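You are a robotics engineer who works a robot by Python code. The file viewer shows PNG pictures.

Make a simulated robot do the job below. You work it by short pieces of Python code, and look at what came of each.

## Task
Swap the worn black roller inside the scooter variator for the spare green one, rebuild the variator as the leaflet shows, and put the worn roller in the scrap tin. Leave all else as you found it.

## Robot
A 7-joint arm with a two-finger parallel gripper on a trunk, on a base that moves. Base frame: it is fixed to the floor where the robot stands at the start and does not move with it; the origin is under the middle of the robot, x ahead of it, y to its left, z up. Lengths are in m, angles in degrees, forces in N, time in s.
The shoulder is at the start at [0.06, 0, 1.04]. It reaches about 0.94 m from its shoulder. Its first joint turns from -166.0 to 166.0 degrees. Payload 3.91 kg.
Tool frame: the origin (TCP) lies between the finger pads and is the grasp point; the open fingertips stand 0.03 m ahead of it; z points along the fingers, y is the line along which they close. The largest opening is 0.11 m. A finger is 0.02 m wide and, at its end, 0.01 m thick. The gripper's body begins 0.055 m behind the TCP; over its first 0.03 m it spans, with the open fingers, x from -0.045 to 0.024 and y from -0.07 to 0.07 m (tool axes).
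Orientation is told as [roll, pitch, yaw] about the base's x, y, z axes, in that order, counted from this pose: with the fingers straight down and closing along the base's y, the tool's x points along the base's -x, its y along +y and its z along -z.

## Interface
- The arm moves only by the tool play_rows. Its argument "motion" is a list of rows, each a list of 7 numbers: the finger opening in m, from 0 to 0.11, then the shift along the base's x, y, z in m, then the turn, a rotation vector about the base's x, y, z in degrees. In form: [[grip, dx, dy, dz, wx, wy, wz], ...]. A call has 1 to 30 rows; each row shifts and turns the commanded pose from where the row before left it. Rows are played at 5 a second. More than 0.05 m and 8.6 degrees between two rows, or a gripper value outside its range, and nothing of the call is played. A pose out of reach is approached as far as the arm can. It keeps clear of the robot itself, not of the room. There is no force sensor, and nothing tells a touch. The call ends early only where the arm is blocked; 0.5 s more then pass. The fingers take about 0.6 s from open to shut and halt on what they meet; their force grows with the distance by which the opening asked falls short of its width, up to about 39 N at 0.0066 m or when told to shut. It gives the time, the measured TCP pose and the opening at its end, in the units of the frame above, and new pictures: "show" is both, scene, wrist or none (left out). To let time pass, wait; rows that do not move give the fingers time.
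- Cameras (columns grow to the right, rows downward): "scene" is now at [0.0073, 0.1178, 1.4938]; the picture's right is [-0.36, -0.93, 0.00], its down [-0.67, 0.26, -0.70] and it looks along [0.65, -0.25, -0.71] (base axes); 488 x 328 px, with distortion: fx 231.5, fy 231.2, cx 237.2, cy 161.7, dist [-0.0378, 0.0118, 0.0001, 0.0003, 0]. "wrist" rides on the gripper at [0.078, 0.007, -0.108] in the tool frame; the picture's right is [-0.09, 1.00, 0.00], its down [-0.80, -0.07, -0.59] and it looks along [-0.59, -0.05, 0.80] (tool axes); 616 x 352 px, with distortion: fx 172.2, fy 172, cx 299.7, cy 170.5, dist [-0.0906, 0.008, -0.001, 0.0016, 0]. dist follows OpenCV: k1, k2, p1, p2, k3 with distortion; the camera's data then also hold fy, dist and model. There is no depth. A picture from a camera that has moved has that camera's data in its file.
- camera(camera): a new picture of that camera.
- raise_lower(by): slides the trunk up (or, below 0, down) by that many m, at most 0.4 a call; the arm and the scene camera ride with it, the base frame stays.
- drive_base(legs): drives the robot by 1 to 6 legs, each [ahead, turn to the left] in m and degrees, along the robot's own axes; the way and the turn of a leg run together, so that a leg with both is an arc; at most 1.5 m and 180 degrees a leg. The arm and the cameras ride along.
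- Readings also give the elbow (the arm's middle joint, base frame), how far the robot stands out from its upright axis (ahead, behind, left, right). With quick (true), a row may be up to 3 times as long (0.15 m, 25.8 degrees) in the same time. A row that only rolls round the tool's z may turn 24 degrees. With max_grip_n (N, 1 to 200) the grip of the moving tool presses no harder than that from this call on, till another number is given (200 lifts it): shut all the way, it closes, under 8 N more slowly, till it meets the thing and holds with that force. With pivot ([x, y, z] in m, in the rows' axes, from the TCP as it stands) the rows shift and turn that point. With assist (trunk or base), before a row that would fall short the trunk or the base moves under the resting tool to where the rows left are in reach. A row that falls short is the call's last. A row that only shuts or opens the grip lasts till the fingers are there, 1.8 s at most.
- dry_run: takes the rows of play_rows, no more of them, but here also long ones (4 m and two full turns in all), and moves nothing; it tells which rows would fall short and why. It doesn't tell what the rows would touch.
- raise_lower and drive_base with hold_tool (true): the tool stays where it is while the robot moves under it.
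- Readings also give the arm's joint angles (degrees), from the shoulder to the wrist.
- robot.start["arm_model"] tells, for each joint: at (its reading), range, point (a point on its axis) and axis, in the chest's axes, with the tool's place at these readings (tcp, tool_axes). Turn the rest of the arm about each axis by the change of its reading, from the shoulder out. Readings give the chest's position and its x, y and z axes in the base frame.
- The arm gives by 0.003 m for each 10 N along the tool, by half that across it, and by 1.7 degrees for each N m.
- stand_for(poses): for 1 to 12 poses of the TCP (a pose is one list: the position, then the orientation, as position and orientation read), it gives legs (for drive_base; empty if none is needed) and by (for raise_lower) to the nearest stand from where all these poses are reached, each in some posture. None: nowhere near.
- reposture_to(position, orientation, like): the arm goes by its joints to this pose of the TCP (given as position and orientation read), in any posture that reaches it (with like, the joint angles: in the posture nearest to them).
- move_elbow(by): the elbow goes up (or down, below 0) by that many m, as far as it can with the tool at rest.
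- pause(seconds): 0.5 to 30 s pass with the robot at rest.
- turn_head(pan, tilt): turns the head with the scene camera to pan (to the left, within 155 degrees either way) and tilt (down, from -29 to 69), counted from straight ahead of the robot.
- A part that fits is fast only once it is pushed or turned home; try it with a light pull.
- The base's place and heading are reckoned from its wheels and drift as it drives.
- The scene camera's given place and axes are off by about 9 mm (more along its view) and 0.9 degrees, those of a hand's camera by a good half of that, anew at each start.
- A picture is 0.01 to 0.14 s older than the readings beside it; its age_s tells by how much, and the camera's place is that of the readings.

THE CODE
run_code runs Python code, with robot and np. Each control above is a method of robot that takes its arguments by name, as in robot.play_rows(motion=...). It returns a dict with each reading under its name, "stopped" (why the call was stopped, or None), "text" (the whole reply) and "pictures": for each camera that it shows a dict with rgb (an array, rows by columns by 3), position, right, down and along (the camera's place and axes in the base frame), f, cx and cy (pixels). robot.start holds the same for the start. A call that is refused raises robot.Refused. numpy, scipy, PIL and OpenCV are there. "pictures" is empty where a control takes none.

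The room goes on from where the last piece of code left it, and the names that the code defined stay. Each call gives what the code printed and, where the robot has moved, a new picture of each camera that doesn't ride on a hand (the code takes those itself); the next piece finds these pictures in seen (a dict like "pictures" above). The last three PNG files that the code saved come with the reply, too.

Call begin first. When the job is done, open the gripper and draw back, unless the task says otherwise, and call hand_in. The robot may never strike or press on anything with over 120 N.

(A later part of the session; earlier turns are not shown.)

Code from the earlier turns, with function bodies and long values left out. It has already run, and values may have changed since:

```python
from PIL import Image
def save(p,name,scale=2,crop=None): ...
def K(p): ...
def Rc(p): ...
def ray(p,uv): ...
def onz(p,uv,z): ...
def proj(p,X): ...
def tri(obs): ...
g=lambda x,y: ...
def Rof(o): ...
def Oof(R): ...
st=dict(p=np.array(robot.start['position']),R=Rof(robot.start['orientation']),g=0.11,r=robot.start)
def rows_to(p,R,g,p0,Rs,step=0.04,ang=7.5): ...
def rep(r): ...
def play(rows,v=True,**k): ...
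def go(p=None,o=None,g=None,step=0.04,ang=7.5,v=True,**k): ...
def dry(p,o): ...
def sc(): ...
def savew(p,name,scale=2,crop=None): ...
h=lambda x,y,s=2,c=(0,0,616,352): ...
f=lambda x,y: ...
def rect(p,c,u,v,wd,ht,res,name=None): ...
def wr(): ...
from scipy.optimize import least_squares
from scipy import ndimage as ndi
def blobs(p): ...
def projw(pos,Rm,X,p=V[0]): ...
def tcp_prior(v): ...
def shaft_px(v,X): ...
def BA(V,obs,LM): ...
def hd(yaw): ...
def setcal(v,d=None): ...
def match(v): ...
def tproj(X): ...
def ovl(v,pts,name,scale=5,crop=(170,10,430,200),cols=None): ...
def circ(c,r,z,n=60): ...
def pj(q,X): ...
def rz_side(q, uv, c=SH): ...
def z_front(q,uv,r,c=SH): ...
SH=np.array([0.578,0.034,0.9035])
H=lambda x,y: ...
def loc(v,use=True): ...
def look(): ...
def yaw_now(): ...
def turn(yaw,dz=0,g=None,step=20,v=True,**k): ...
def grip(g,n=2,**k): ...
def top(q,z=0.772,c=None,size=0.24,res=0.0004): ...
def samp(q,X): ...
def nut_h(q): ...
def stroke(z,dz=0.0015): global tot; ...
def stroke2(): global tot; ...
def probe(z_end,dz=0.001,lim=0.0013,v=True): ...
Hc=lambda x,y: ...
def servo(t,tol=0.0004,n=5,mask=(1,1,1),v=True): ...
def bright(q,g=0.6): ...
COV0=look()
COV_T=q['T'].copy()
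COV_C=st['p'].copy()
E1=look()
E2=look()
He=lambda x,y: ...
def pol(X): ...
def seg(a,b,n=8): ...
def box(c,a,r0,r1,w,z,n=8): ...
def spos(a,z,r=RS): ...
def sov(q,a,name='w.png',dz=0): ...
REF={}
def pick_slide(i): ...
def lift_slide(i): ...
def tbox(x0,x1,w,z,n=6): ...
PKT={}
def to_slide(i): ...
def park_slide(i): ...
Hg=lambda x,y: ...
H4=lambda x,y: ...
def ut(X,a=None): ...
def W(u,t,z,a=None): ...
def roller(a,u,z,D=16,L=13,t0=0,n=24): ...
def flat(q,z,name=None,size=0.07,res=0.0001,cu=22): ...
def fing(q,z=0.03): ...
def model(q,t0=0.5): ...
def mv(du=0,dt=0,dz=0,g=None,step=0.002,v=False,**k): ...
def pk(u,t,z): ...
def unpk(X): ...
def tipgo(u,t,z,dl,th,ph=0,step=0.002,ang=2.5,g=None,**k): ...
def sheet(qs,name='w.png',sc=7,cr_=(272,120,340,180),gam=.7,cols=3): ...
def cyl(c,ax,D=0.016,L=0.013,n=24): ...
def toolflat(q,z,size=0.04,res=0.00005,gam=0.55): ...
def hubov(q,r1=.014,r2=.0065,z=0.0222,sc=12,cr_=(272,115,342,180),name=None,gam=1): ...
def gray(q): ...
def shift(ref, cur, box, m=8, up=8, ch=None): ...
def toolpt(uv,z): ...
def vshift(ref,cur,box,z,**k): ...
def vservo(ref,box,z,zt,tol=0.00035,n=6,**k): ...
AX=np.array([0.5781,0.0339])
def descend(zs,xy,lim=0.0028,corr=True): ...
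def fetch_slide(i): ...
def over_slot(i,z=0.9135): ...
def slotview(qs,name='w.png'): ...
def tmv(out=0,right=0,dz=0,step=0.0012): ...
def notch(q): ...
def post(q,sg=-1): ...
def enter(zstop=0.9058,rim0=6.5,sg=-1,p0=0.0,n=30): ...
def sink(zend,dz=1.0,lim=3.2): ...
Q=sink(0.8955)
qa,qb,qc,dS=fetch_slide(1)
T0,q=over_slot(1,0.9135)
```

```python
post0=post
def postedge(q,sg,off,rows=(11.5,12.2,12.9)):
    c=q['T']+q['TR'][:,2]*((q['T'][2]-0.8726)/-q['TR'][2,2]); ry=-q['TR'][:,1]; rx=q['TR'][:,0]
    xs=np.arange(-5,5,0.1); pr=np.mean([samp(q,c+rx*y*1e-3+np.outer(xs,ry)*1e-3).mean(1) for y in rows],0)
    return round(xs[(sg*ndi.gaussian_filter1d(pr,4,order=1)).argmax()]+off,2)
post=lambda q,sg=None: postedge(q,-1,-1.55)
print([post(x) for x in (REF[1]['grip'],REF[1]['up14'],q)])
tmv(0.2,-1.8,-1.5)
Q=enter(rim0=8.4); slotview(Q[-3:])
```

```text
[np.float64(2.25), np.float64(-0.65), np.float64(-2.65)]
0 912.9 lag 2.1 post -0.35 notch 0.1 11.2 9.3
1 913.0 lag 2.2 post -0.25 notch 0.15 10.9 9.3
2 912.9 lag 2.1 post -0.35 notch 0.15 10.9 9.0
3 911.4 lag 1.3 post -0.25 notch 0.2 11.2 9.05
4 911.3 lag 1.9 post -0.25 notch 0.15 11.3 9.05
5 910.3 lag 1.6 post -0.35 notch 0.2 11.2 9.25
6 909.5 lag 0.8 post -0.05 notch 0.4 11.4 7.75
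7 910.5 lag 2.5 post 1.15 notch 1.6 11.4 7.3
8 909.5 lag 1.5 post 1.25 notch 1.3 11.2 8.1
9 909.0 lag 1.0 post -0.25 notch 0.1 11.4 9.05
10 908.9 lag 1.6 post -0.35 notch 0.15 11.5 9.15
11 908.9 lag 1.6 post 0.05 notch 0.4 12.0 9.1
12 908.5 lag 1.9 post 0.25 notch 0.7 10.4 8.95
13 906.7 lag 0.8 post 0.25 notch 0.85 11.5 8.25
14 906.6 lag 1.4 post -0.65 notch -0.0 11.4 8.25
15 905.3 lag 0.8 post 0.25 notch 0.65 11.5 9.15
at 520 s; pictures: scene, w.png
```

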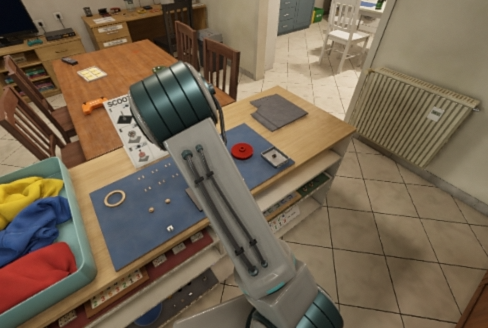

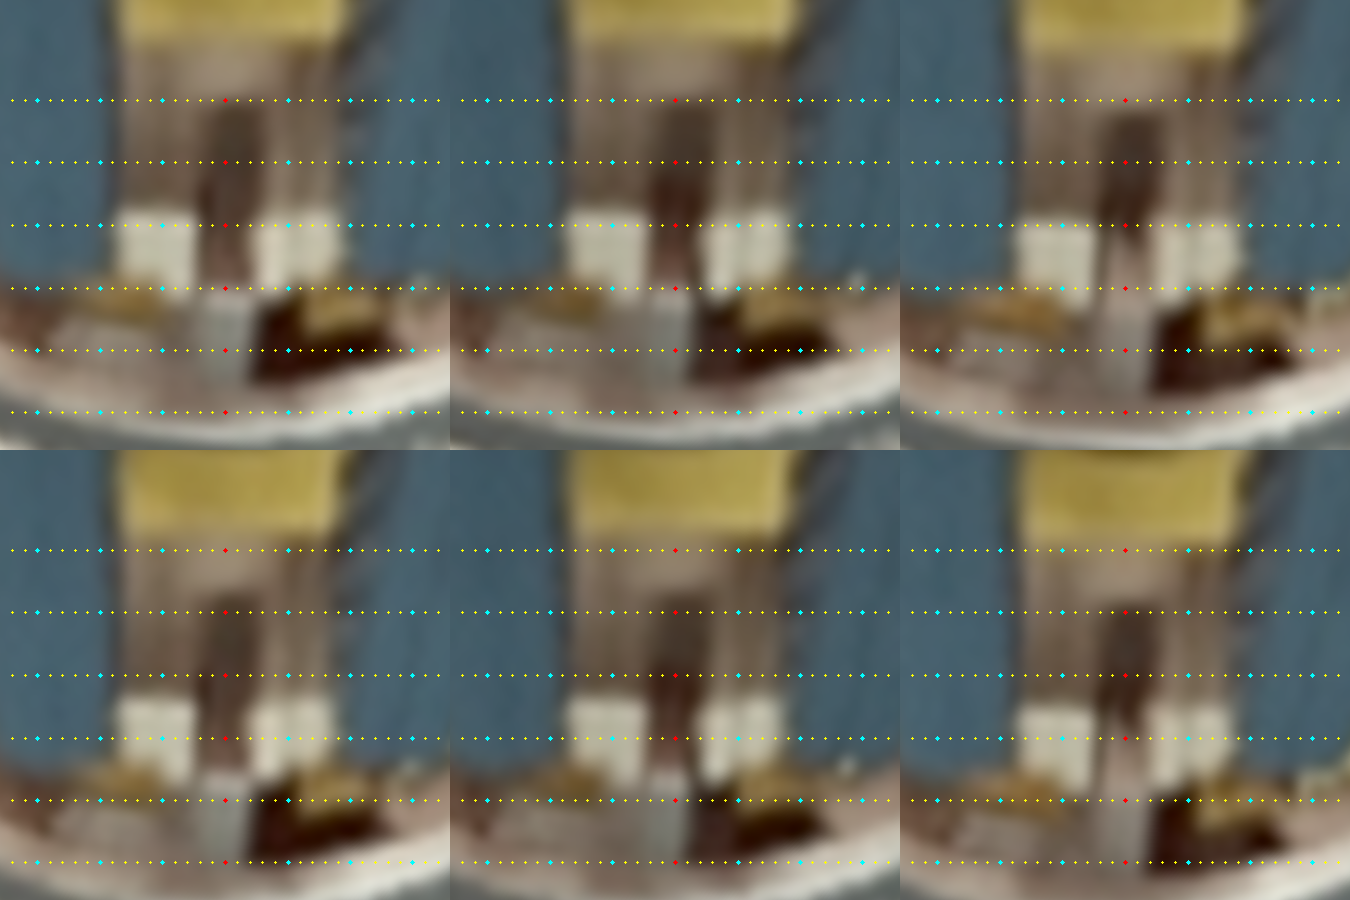

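```python
tmv(0.9,0.3,0); q=look(); print(q['T'],notch(q),post(q))
Q=sink(0.8978,lim=2.8)
sheet([REF[1]['grip'],q]+Q[-6:],sc=7,cr_=(280,110,330,180),gam=.8,cols=4)
```

```text
[0.5858 0.0706 0.9056] (np.float64(-0.05), np.float64(11.7), 7.75) -0.25
[0.5862 0.0703 0.9034] -0.1 -0.15
[0.5862 0.0703 0.9032] 0.7 -0.15
[0.5863 0.0717 0.9028] 1.3 -0.15
[0.5862 0.0711 0.902 ] 1.5 -0.05
[0.586  0.0711 0.9015] 2.0 -0.05
[0.5854 0.0717 0.8997] 1.2 -1.05
[0.5864 0.0713 0.8994] 1.6 -4.45
at 524 s; pictures: scene, w.png
```

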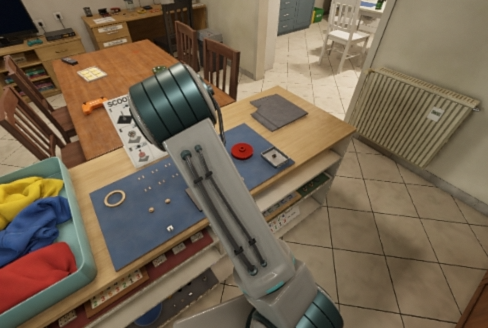

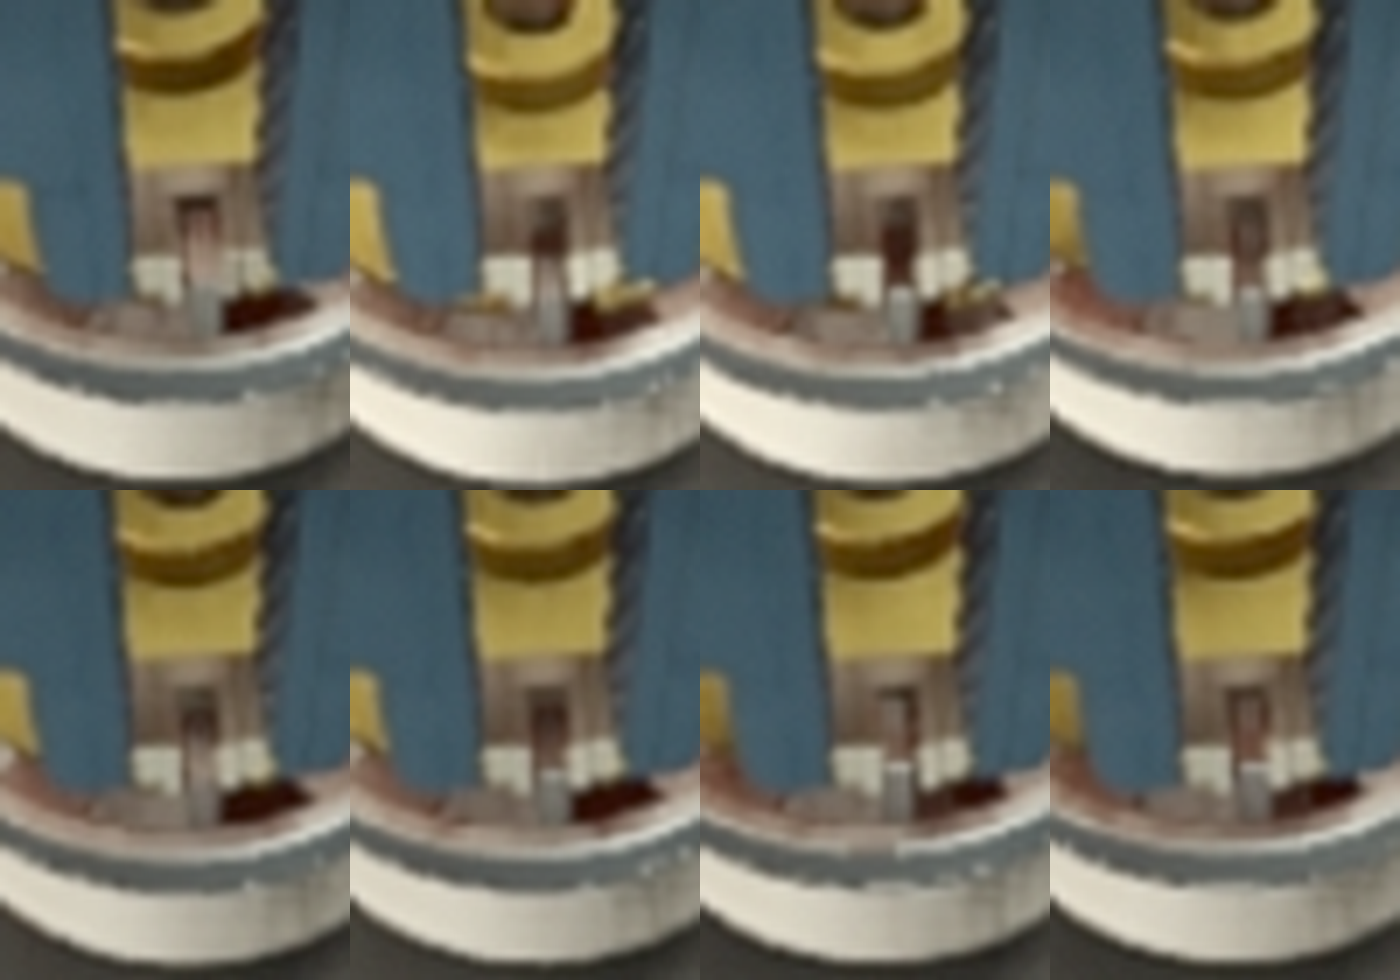

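```python
tmv(-1.0,0,-0.3); q=look(); print(q['T']); grip(0.03,2,v=False); qa=look(); tmv(0,0,10,step=0.003); qb=look()
sheet([REF[1]['open'],qa,qb],sc=9,cr_=(280,110,330,180),gam=1)
go([st['p'][0],st['p'][1],0.95],step=0.012,v=False)
turn(16.8,v=False); go([SH[0]+0.03,SH[1]+0.009,0.95],g=0.11,v=False); grip(0.11,1,v=False); q=look()
Image.fromarray(np.hstack([top(x,0.871,size=0.11,res=0.00016) for x in (E1,q)])).save('w2.png')
```

```text
[0.5859 0.0701 0.8992]
at 531 s; pictures: scene, w.png, w2.png
```

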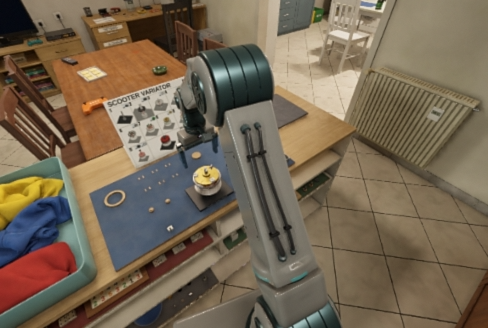

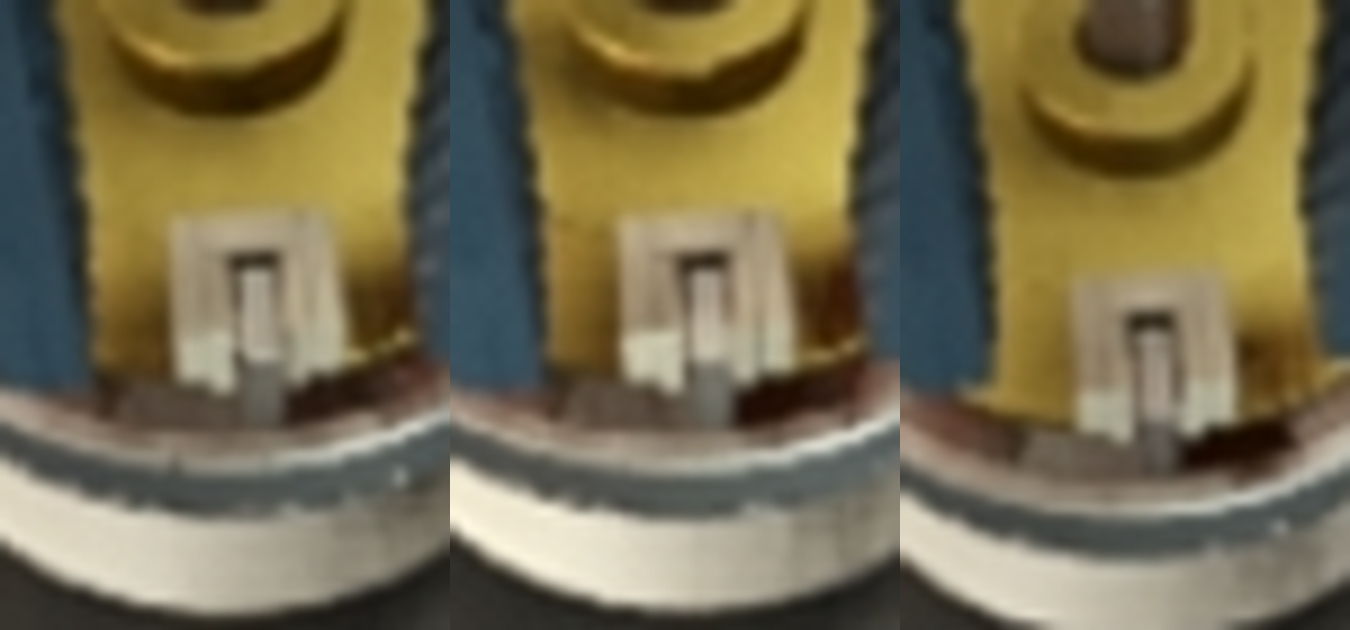

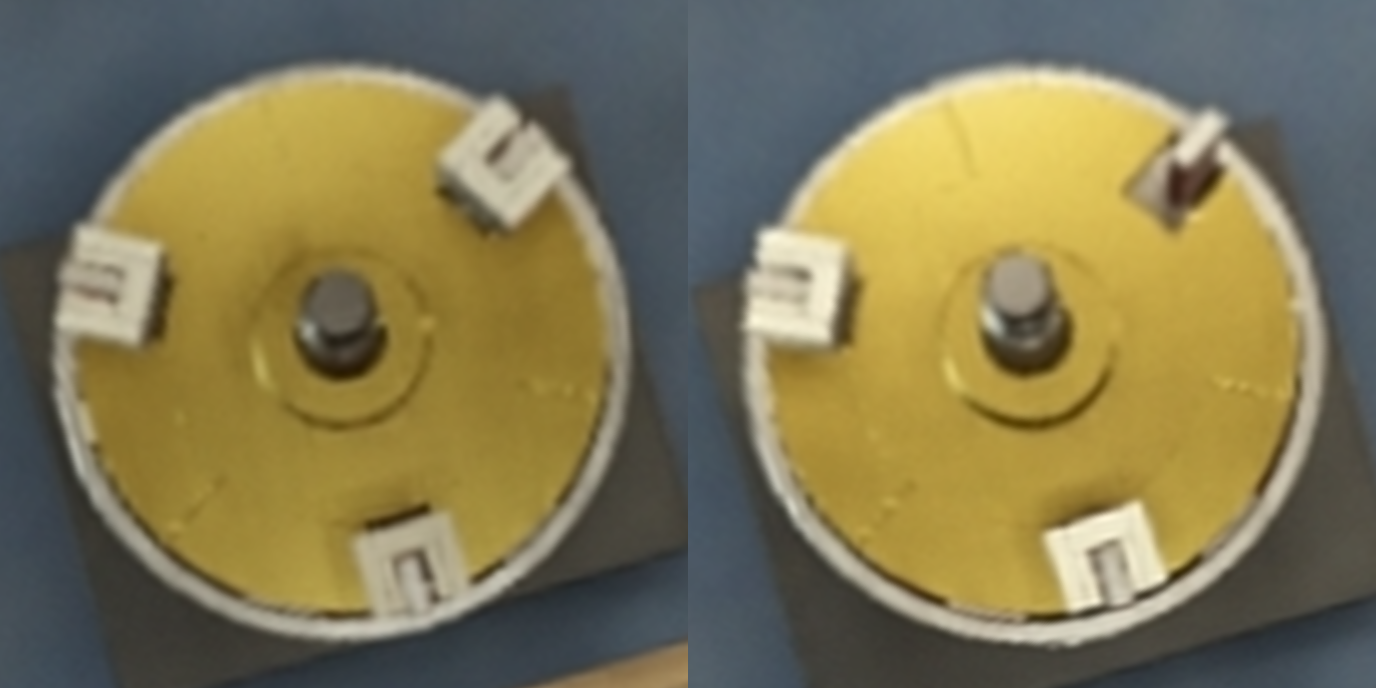

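```python
qa,qb,qc,dS=fetch_slide(2)
DA=1.5
T0,q=over_slot(2,0.9135); print(notch(q))
slotview([REF[2]['grip'],REF[2]['up14'],q])
```

```text
vs [1.31 0.21 0.  ] 0.95 z 0.798
  vs [ 1.25 -0.54  0.  ] 0.95 z 0.7995
  vs [0.59 0.16 0.  ] 0.95 z 0.7992
  vs [-0.43  0.82  0.  ] 0.96 z 0.7978
  vs [-1.16 -0.74  0.  ] 0.96 z 0.7966
  vs [ 0.01 -0.11  0.  ] 0.95 z 0.798
t 547.5 pos [0.4688, 0.2015, 0.7979] ori [-0.1, 0.1, 16.7] open 0.0153 stopped None
held offset [0.1203 0.0099 0.    ] 0.97162926197052 z 0.7978506430669872
[0.6063 0.0093 0.8985] [0.6063 0.0088 0.9129] 8
(np.float64(1.35), np.float64(11.5), 7.35)
at 556 s; pictures: scene, w.png
```

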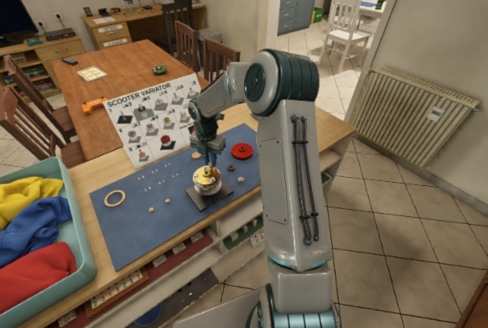

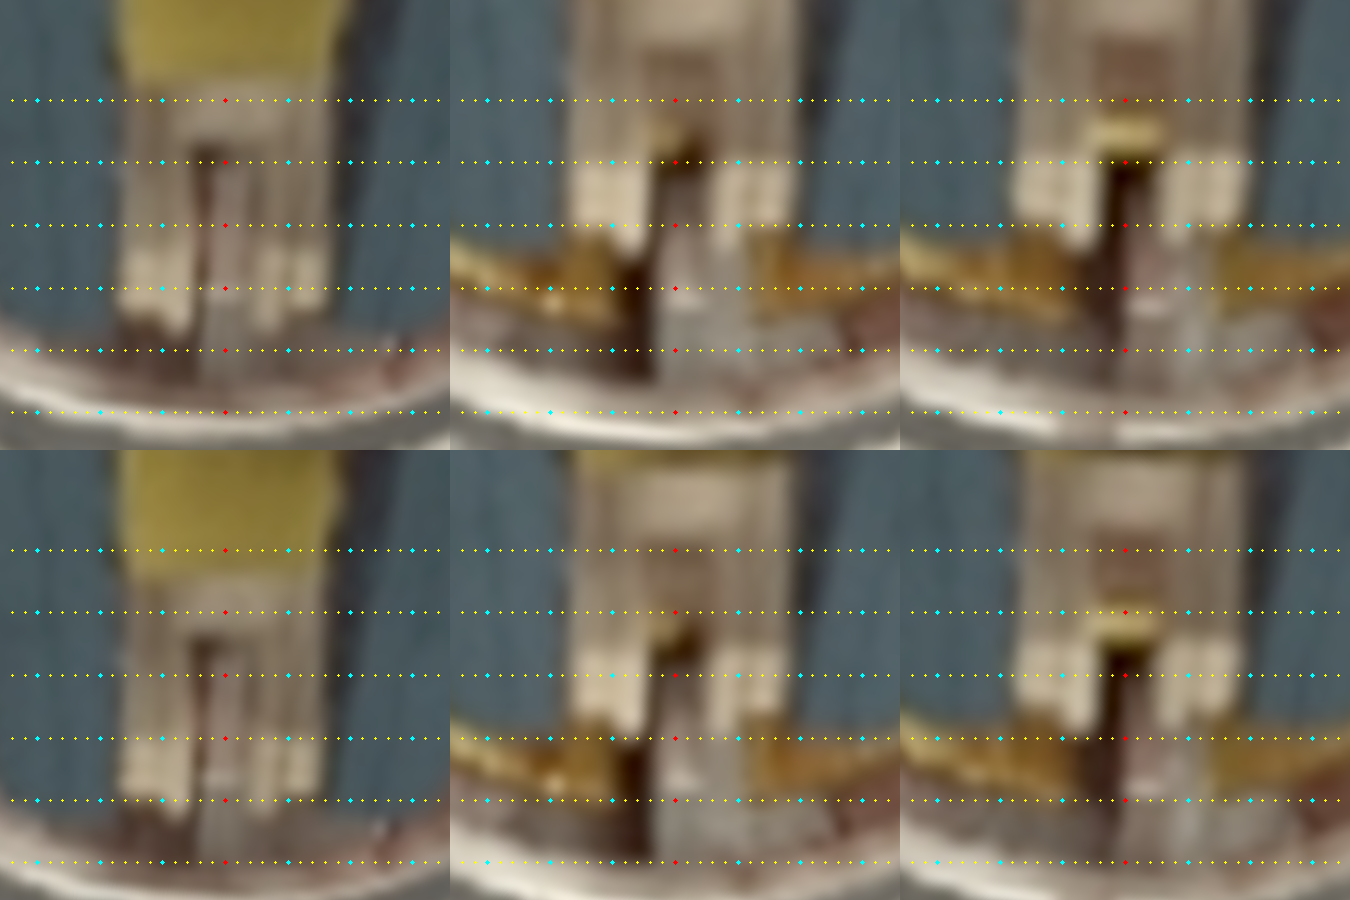

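```python
post=lambda q,sg=None: postedge(q,1,2.05,rows=(10.3,11,11.7))
print([post(x) for x in (REF[2]['grip'],REF[2]['up14'],q)])
tmv(0.5,1.3,-1.0)
Q=enter(rim0=6.8); slotview(Q[-3:])
```

```text
[np.float64(0.25), np.float64(0.35), np.float64(1.85)]
0 912.6 lag 1.3 post 0.65 notch 0.35 11.1 5.05
1 912.6 lag 1.3 post 0.55 notch -0.1 11.2 6.7
2 912.5 lag 1.9 post 0.45 notch -0.15 11.5 6.65
3 912.4 lag 2.5 post 0.45 notch -0.1 11.6 6.75
4 911.2 lag 2.0 post 0.45 notch -0.35 11.1 6.5
5 910.7 lag 2.2 post -0.35 notch -1.2 11.0 6.75
6 909.0 lag 1.2 post -1.15 notch -1.8 10.6 6.0
7 909.4 lag 1.6 post -0.25 notch -0.55 11.1 6.25
8 908.5 lag 1.4 post -0.35 notch -0.55 10.9 6.35
9 907.6 lag 1.2 post -0.15 notch -0.05 11.5 6.15
10 907.9 lag 2.2 post -0.05 notch 0.55 11.1 6.9
11 906.4 lag 1.4 post -0.15 notch 0.2 11.2 6.95
12 906.0 lag 1.7 post -1.05 notch 1.7 7.4 7.55
13 904.7 lag 1.1 post -1.15 notch -1.2 9.6 7.45
at 563 s; pictures: scene, w.png
```

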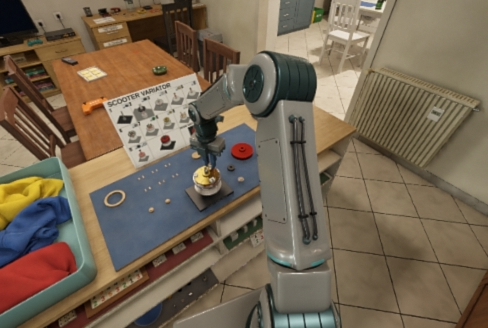

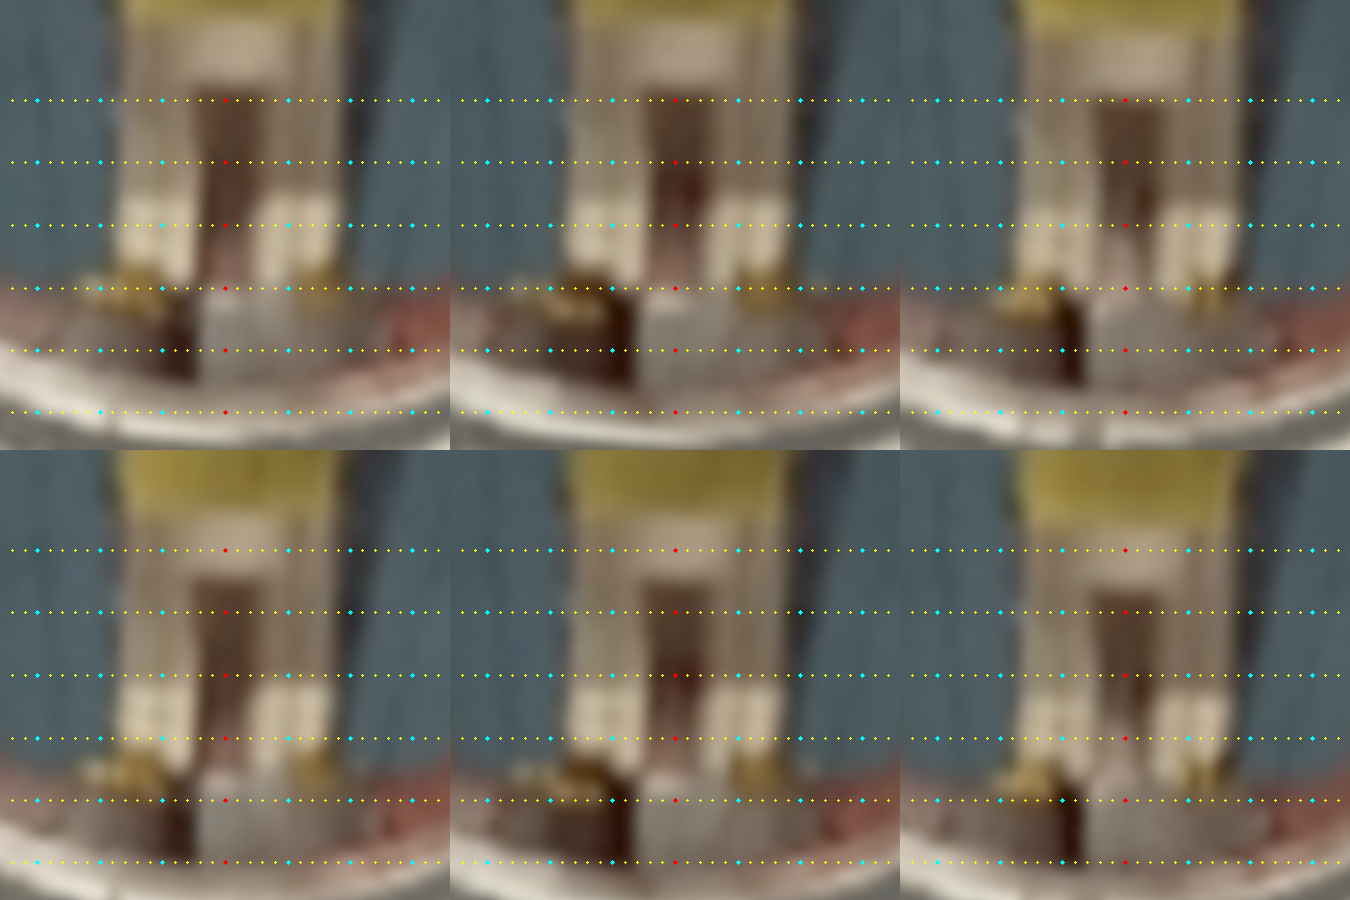

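```python
tmv(0.4,-0.5,0); q=look(); print(q['T'],notch(q),post(q))
Q=sink(0.8972,lim=2.9)
sheet([REF[2]['grip'],q]+Q[-6:],sc=7,cr_=(280,110,330,180),gam=.8,cols=4)
```

```text
[0.6073 0.0087 0.9056] (np.float64(0.65), np.float64(10.3), 7.0) -0.25
[0.6072 0.0089 0.9055] 2.9 -0.25
[0.6062 0.0089 0.9045] 2.9 -0.15
LAG
at 564 s; pictures: scene, w.png
```

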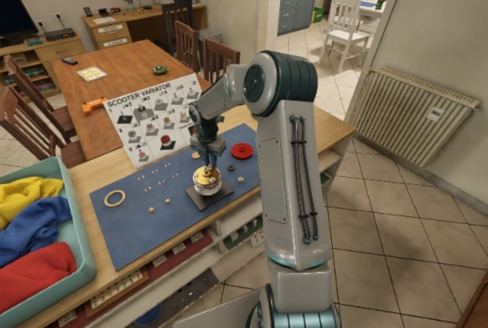

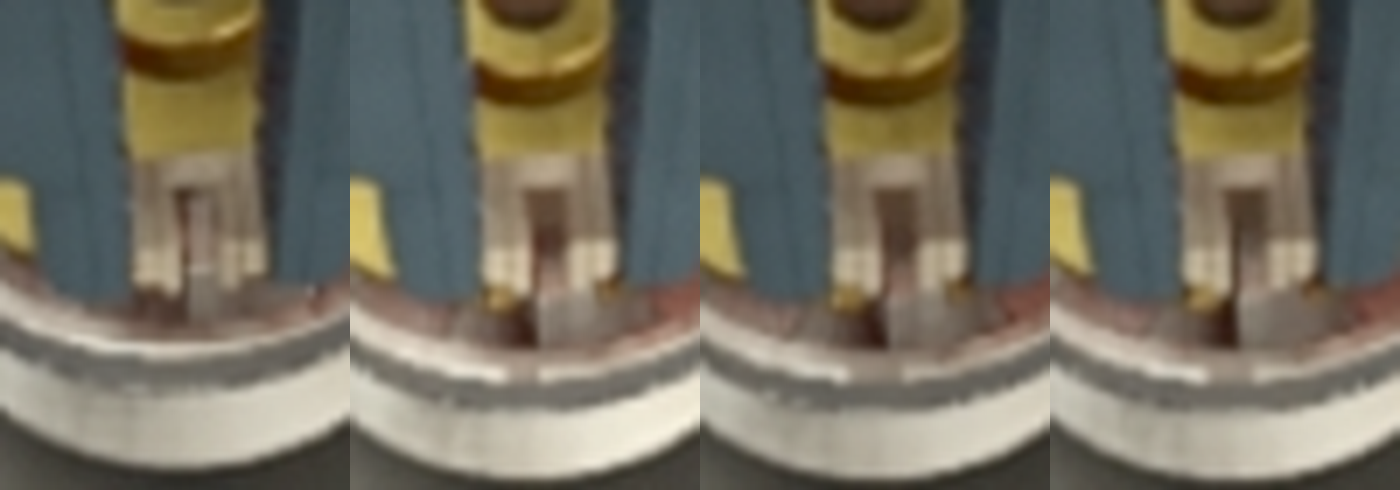

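```python
Q=sink(0.8968,lim=3.8)
sheet([REF[2]['grip']]+Q[-7:],sc=7,cr_=(280,110,330,180),gam=.8,cols=4)
```

```text
[0.6066 0.0087 0.9027] 2.1 -0.15
[0.6066 0.0089 0.9016] 2.0 -0.05
[0.6068 0.0087 0.9007] 2.1 -0.05
[0.606  0.0092 0.9001] 2.5 0.05
[0.6058 0.0091 0.8999] 3.1 0.05
at 567 s; pictures: scene, w.png
```

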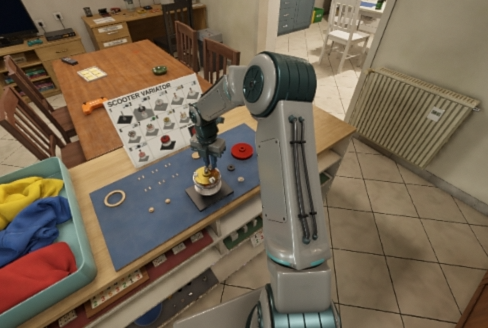

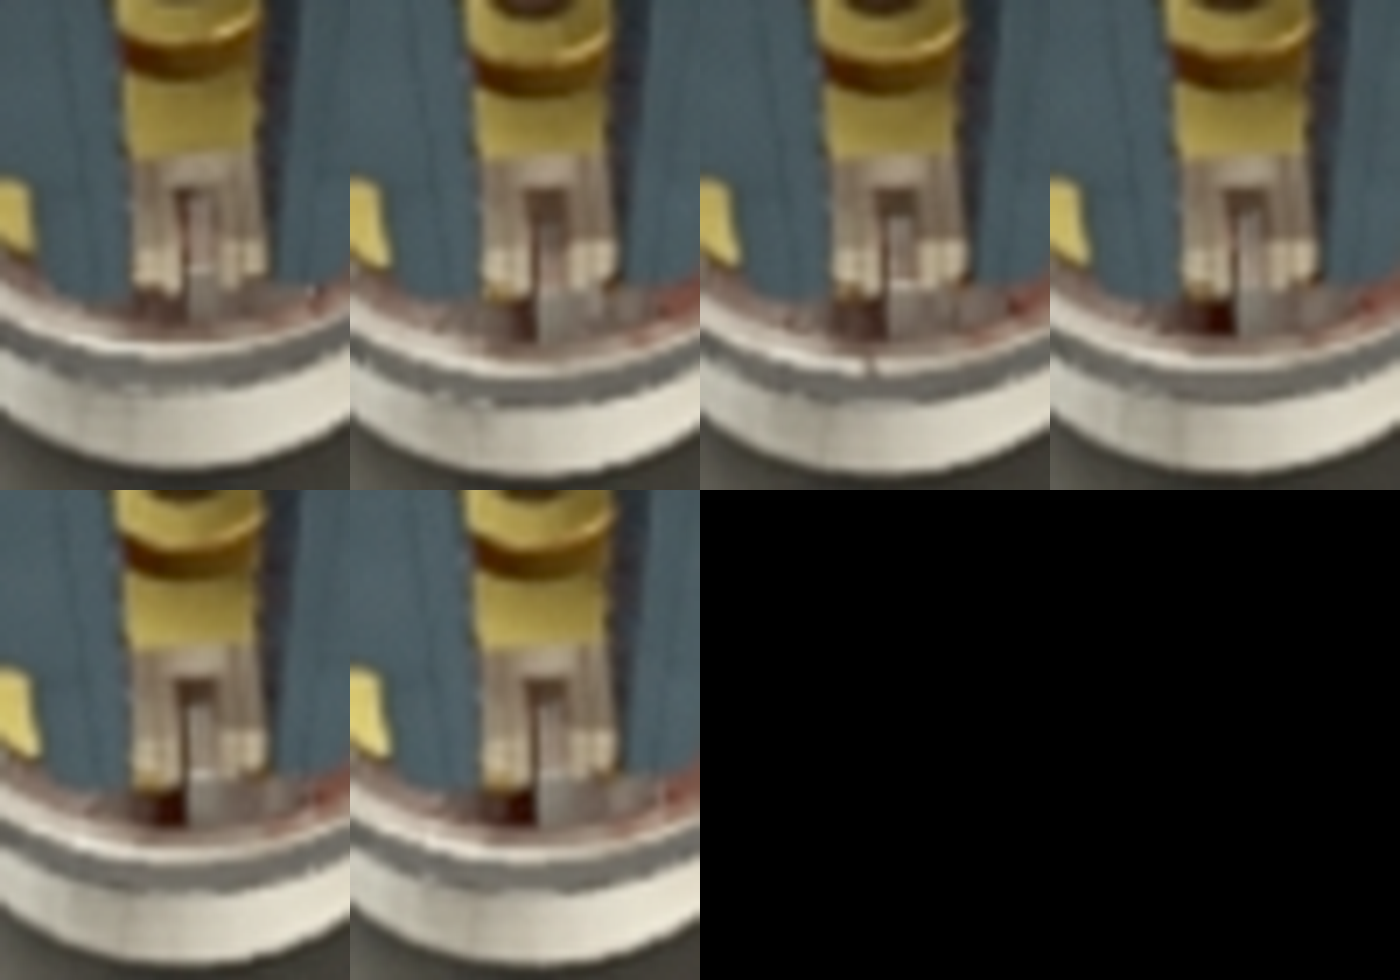

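```python
tmv(0.9,0,0); qa=look(); print(qa['T'],st['p'])
tmv(0,0,-0.8); qb=look(); print(qb['T'],st['p'])
sheet([REF[2]['grip'],qa,qb],sc=9,cr_=(280,110,330,180),gam=.8,cols=3)
```

```text
[0.6079 0.0084 0.8987] [0.6073 0.0091 0.8968]
[0.6077 0.0087 0.8988] [0.6073 0.0091 0.896 ]
at 568 s; pictures: scene, w.png
```

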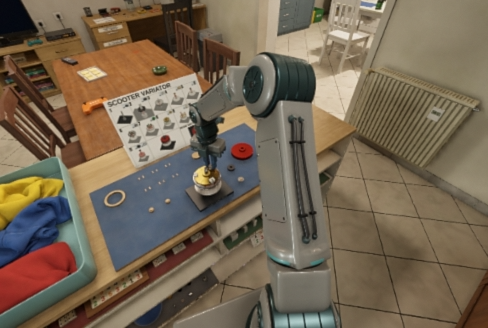

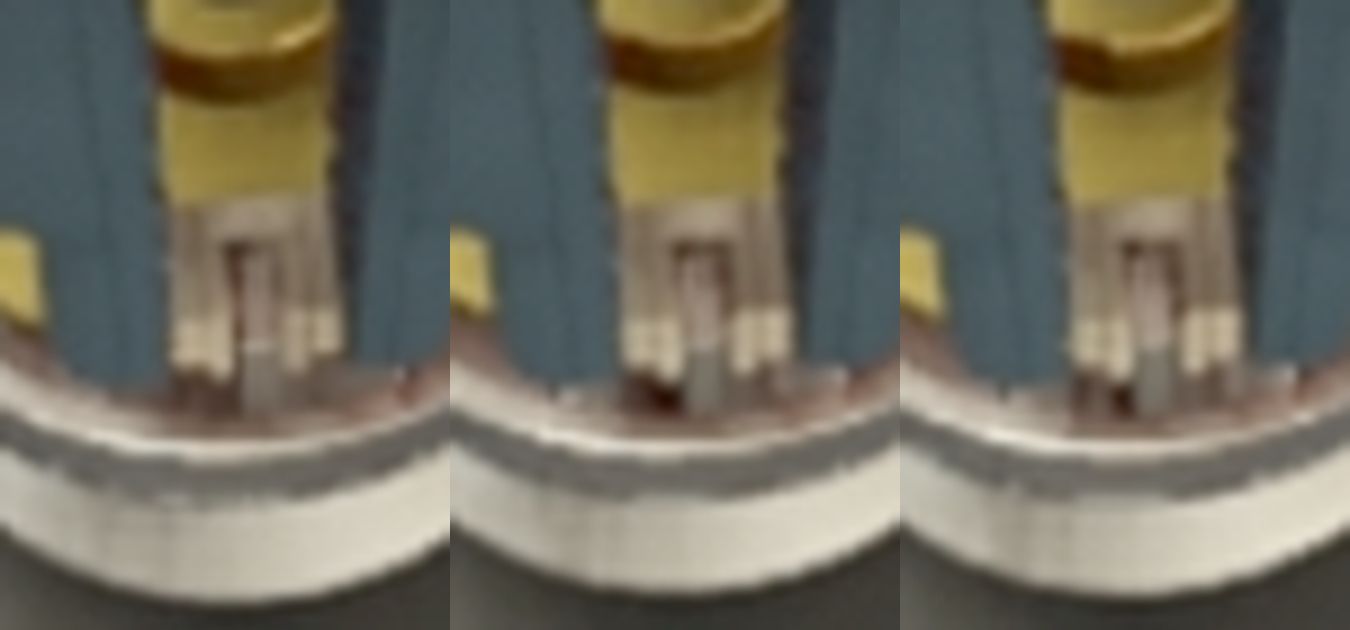

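```python
tmv(-0.5,0,0.8); q=look(); print(q['T']); grip(0.03,2,v=False); qa=look(); tmv(0,0,12,step=0.003)
go([st['p'][0],st['p'][1],0.95],step=0.012,v=False)
turn(15,v=False); go([SH[0],SH[1],0.95],g=0.11,v=False); grip(0.11,1,v=False)
go(np.array([SH[0],SH[1],0.925])+0.02*hd(15),[0,15,15],step=0.02,v=False); E3=look()
go(np.array([SH[0],SH[1],0.94]),[0,-10,15],step=0.02,v=False)
go(np.array([SH[0],SH[1],0.915])-0.01*hd(15),[0,-35,15],step=0.02,v=False); E4=look()
go(np.array([SH[0],SH[1],0.96]),[0,0,15],step=0.02,v=False)
Image.fromarray(np.hstack([top(x,0.871,size=0.11,res=0.00016) for x in (E1,E3)])).save('w.png')
Image.fromarray(np.hstack([ovl(x,[],None,6,(240,55,360,165)) for x in (E2,E4)])).save('w2.png')
```

```text
[0.6077 0.0087 0.8989]
at 579 s; pictures: scene, w.png, w2.png
```

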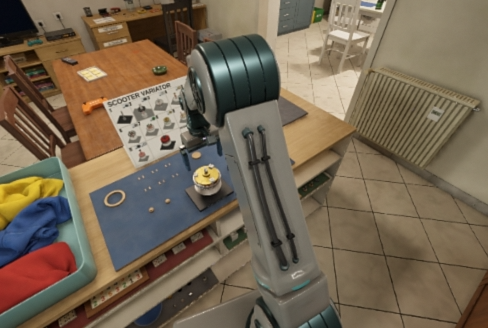

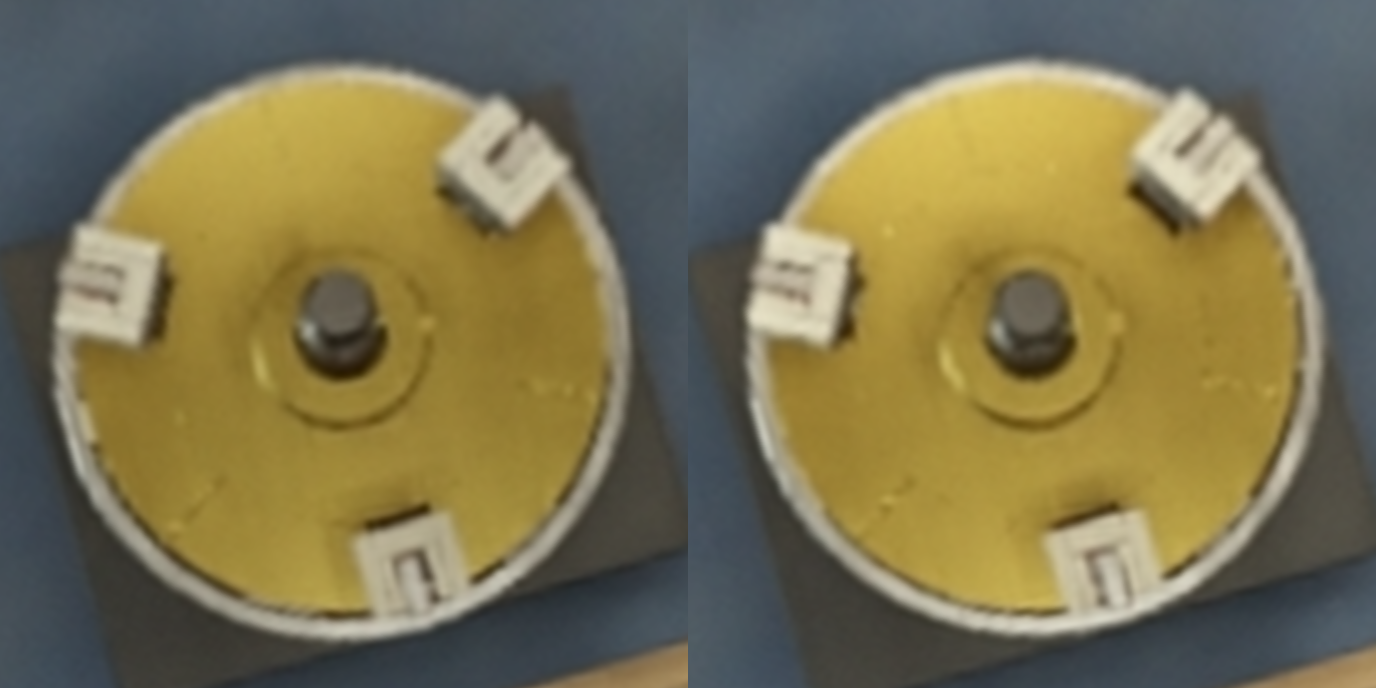

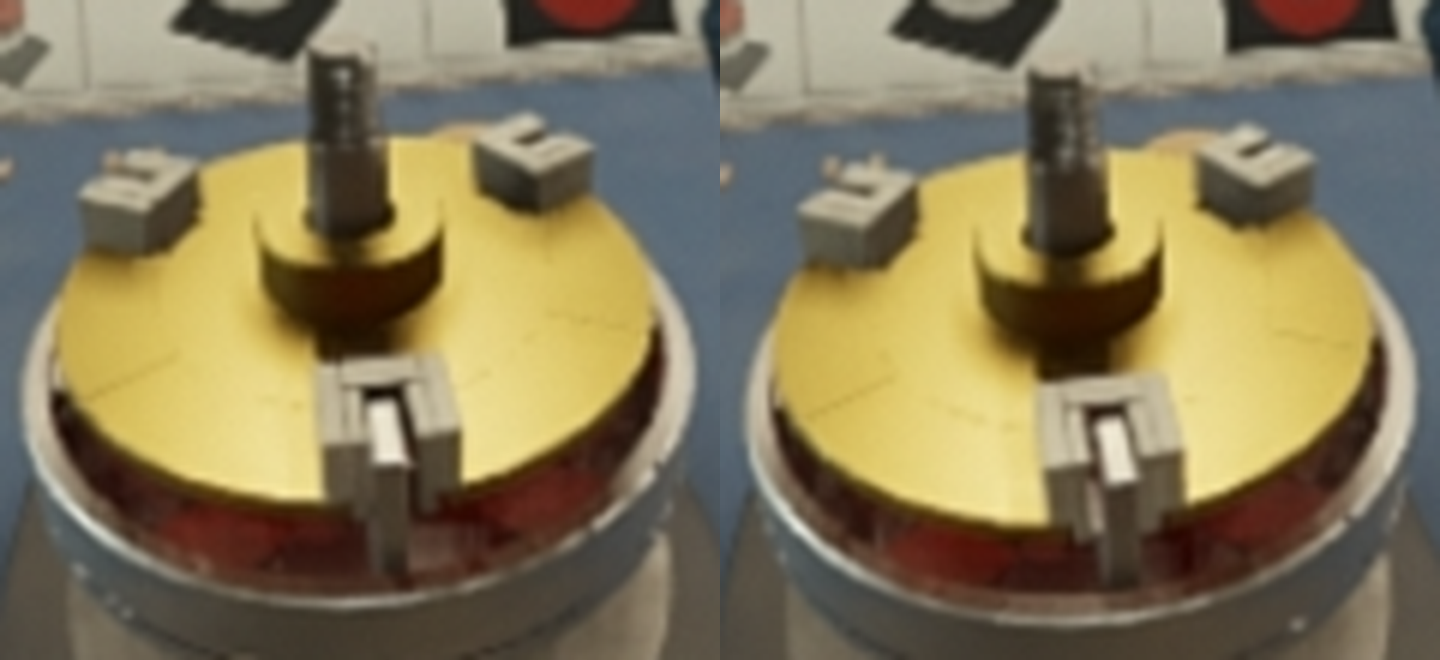

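```python
st['yaw']=15
def bore(q,z,r=0.0065,rad=0.0105,inv=False):
    # centre of the dark bore in the tool frame, from its edge
    a=np.linspace(0,2*np.pi,32,endpoint=False); c=np.zeros(2); rs=np.arange(r-0.0032,r+0.0032,0.0001); im=q['rgb'].astype('f4').mean(2) if inv is None else q['rgb'][...,0].astype('f4')
    for it in range(3):
        P=[]
        for b in a:
            U=tproj(np.c_[c[0]+rs*np.cos(b),c[1]+rs*np.sin(b),np.full(len(rs),z)]); pr=ndi.map_coordinates(im,[U[:,1],U[:,0]],order=3); k=ndi.gaussian_filter1d(pr,4,order=1).argmax(); P.append(c+rs[k]*np.array([np.cos(b),np.sin(b)]))
        P=np.array(P); s=least_squares(lambda x:(np.linalg.norm(P-x[:2],axis=1)-x[2])/0.0003,[*c,r],loss='cauchy',x_scale=1e-3); c=s.x[:2]
    return s.x
go([COV_T[0],COV_T[1],0.96],g=0.045,v=False); go([COV_C[0],COV_C[1],0.84],step=0.03,v=False); go([COV_C[0],COV_C[1],0.8118],step=0.006,v=False)
for k in range(6):
    q=look(); zt=q['T'][2]-(0.8131-0.0228); b=bore(q,zt); print(q['T'],b*1e3)
    if np.abs(b[:2]).max()<0.0005: break
    go(st['p']+q['TR']@np.r_[b[:2],0]*0.55,v=False)
hubov(q,.0147,.0065,zt,name='w.png');
```

```text
[ 0.7447 -0.1655  0.8128] [0.4334 1.1314 6.6964]
[ 0.744  -0.1655  0.8138] [-0.6215  0.4729  6.7727]
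[ 0.744  -0.1655  0.8138] [-0.615   0.501   6.7649]
[ 0.7441 -0.1654  0.8137] [-0.4923  0.5845  6.7735]
[ 0.7451 -0.1647  0.8134] [ 0.4546 -0.2786  6.7005]
at 588 s; pictures: scene, w.png
```

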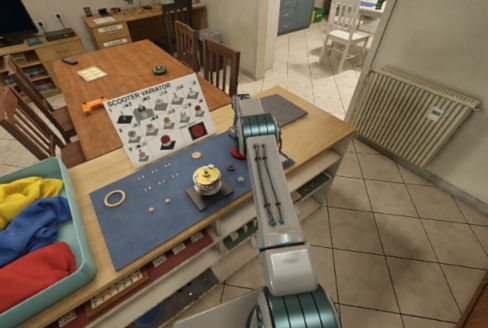

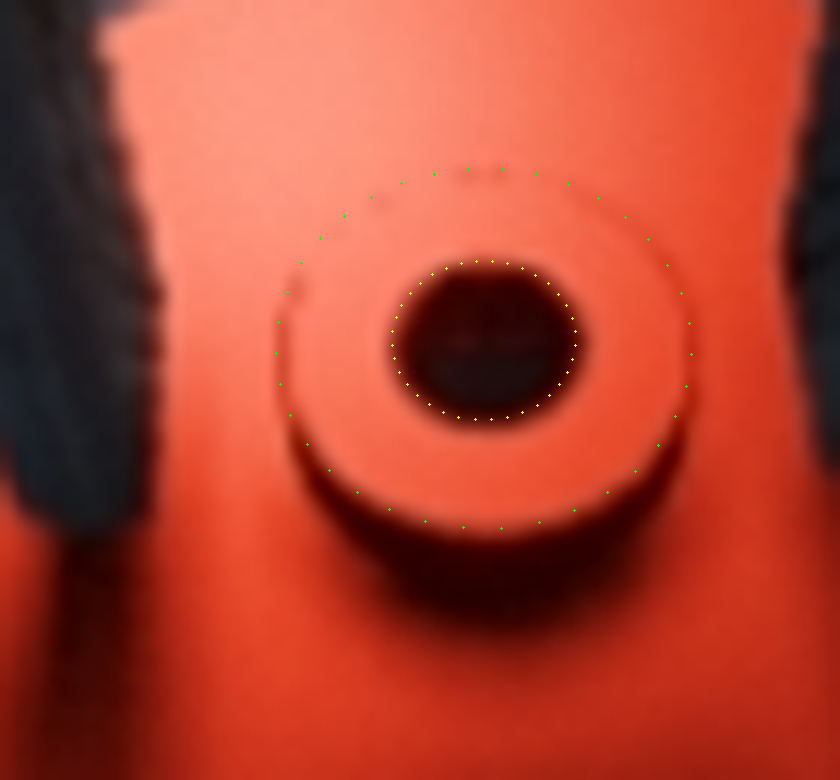

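```python
grip(0.0,3,max_grip_n=7); grip(0.0,1,max_grip_n=25); zt=look()['T'][2]-(0.8131-0.0228)
go(st['p']+[0,0,0.012],step=0.003,v=False); q=look(); b=bore(q,zt); print(b*1e3,zt); COVH=q
go([st['p'][0],st['p'][1],0.975],step=0.025,v=False)
tg=AX-(q['TR']@np.r_[b[:2],0])[:2]; print(tg)
go([*tg,0.975],step=0.025,v=False); go([*tg,0.943],step=0.006,v=False); Q=[servo([*tg,0.941],n=4)]
Q+=descend([0.936,0.932,0.929,0.9265],tg,lim=0.0034)
sheet(Q,sc=5,cr_=(260,75,350,180),gam=1)
```

```text
t 589.4 pos [0.7459, -0.1655, 0.8144] ori [0.2, 0.0, 14.9] open 0.0297 stopped None
t 590.0 pos [0.7446, -0.1654, 0.8143] ori [0.2, 0.0, 14.9] open 0.0291 stopped None
[0.6595 0.2498 6.7583] 0.023520642946052273
[0.5788 0.0338]
servo 3 [0.5799 0.0341 0.9413] err [-1.0896 -0.2892 -0.2965] cmd [0.5791 0.0356 0.9397]
0.936 [ 1.1 -0.   1.8] 4
0.932 [0.2 0.2 1.4] 4
0.929 [-0.2 -0.1  1.6] 4
0.9265 [-0.8  0.5  2.5] 4
at 604 s; pictures: scene, w.png
```

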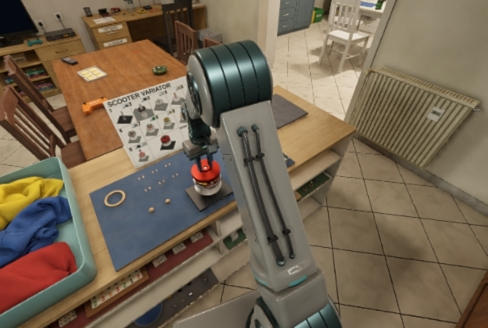

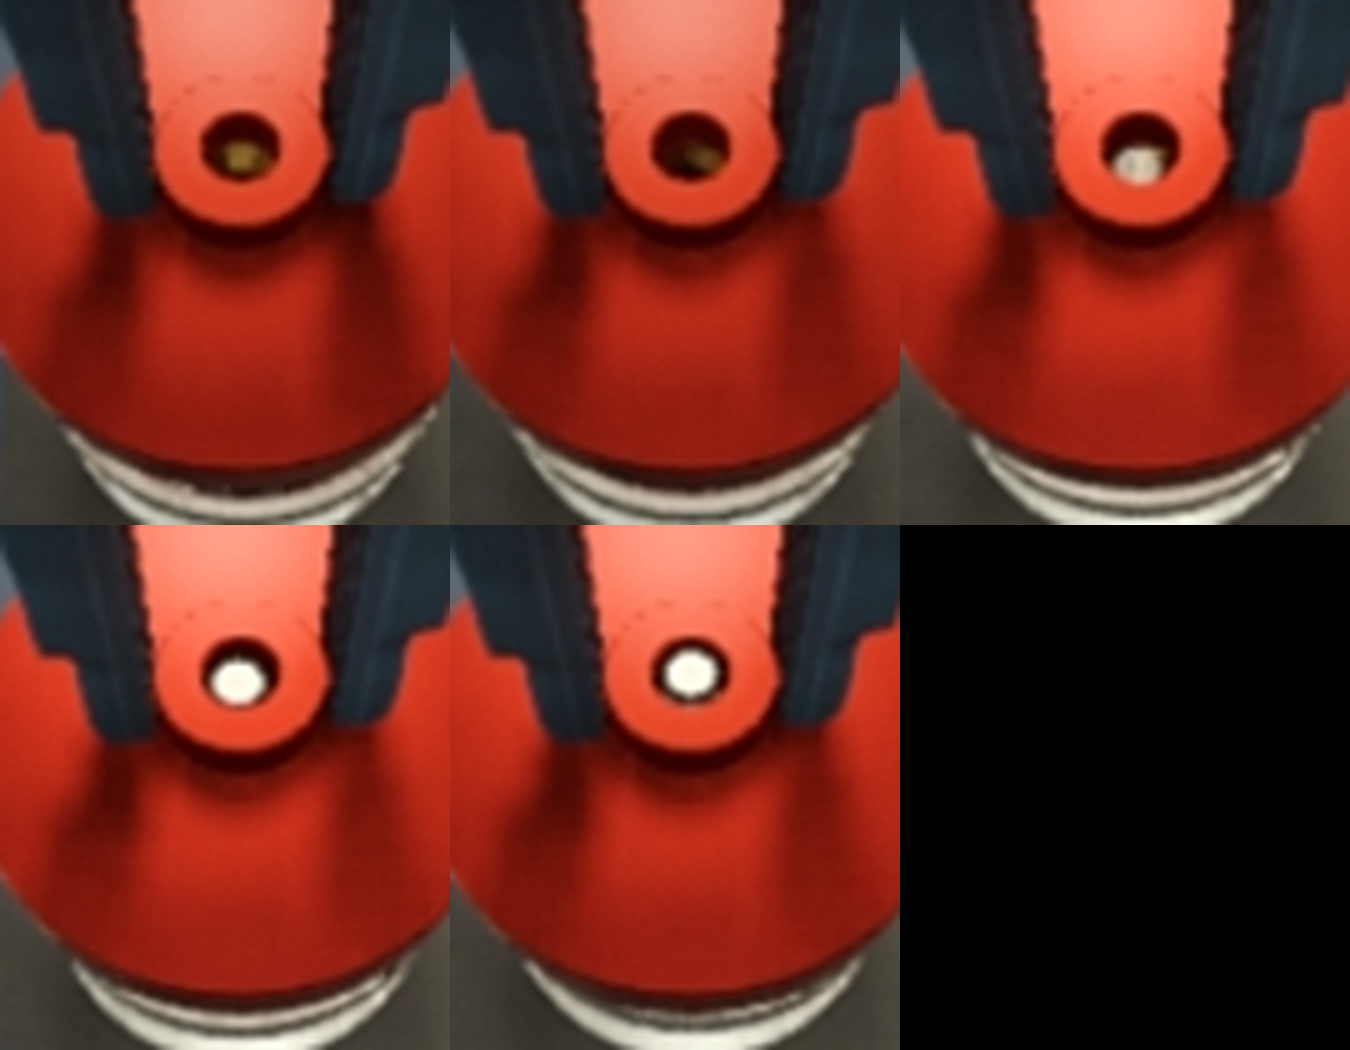

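```python
Q=descend([0.925,0.9235,0.922,0.9205,0.918,0.915,0.912,0.9095,0.908],tg,lim=0.0036)
sheet([COV0]+Q[-5:],sc=5,cr_=(260,70,350,180),gam=1)
```

```text
0.925 [ 0.9 -0.2  2.4] 4
0.9235 [-0.1 -0.4  1.2] 4
0.922 [0.4 0.3 2.5] 4
0.9205 [-0.5  0.2  2.3] 4
0.918 [-0.5  0.7  1.4] 4
0.915 [ 0.1 -0.1  2.6] 4
0.912 [ 0.2 -0.5  2.6] 4
0.9095 [-0.5  0.2  2.9] 4
0.908 [-0.4  0.4  1.9] 4
at 611 s; pictures: scene, w.png
```

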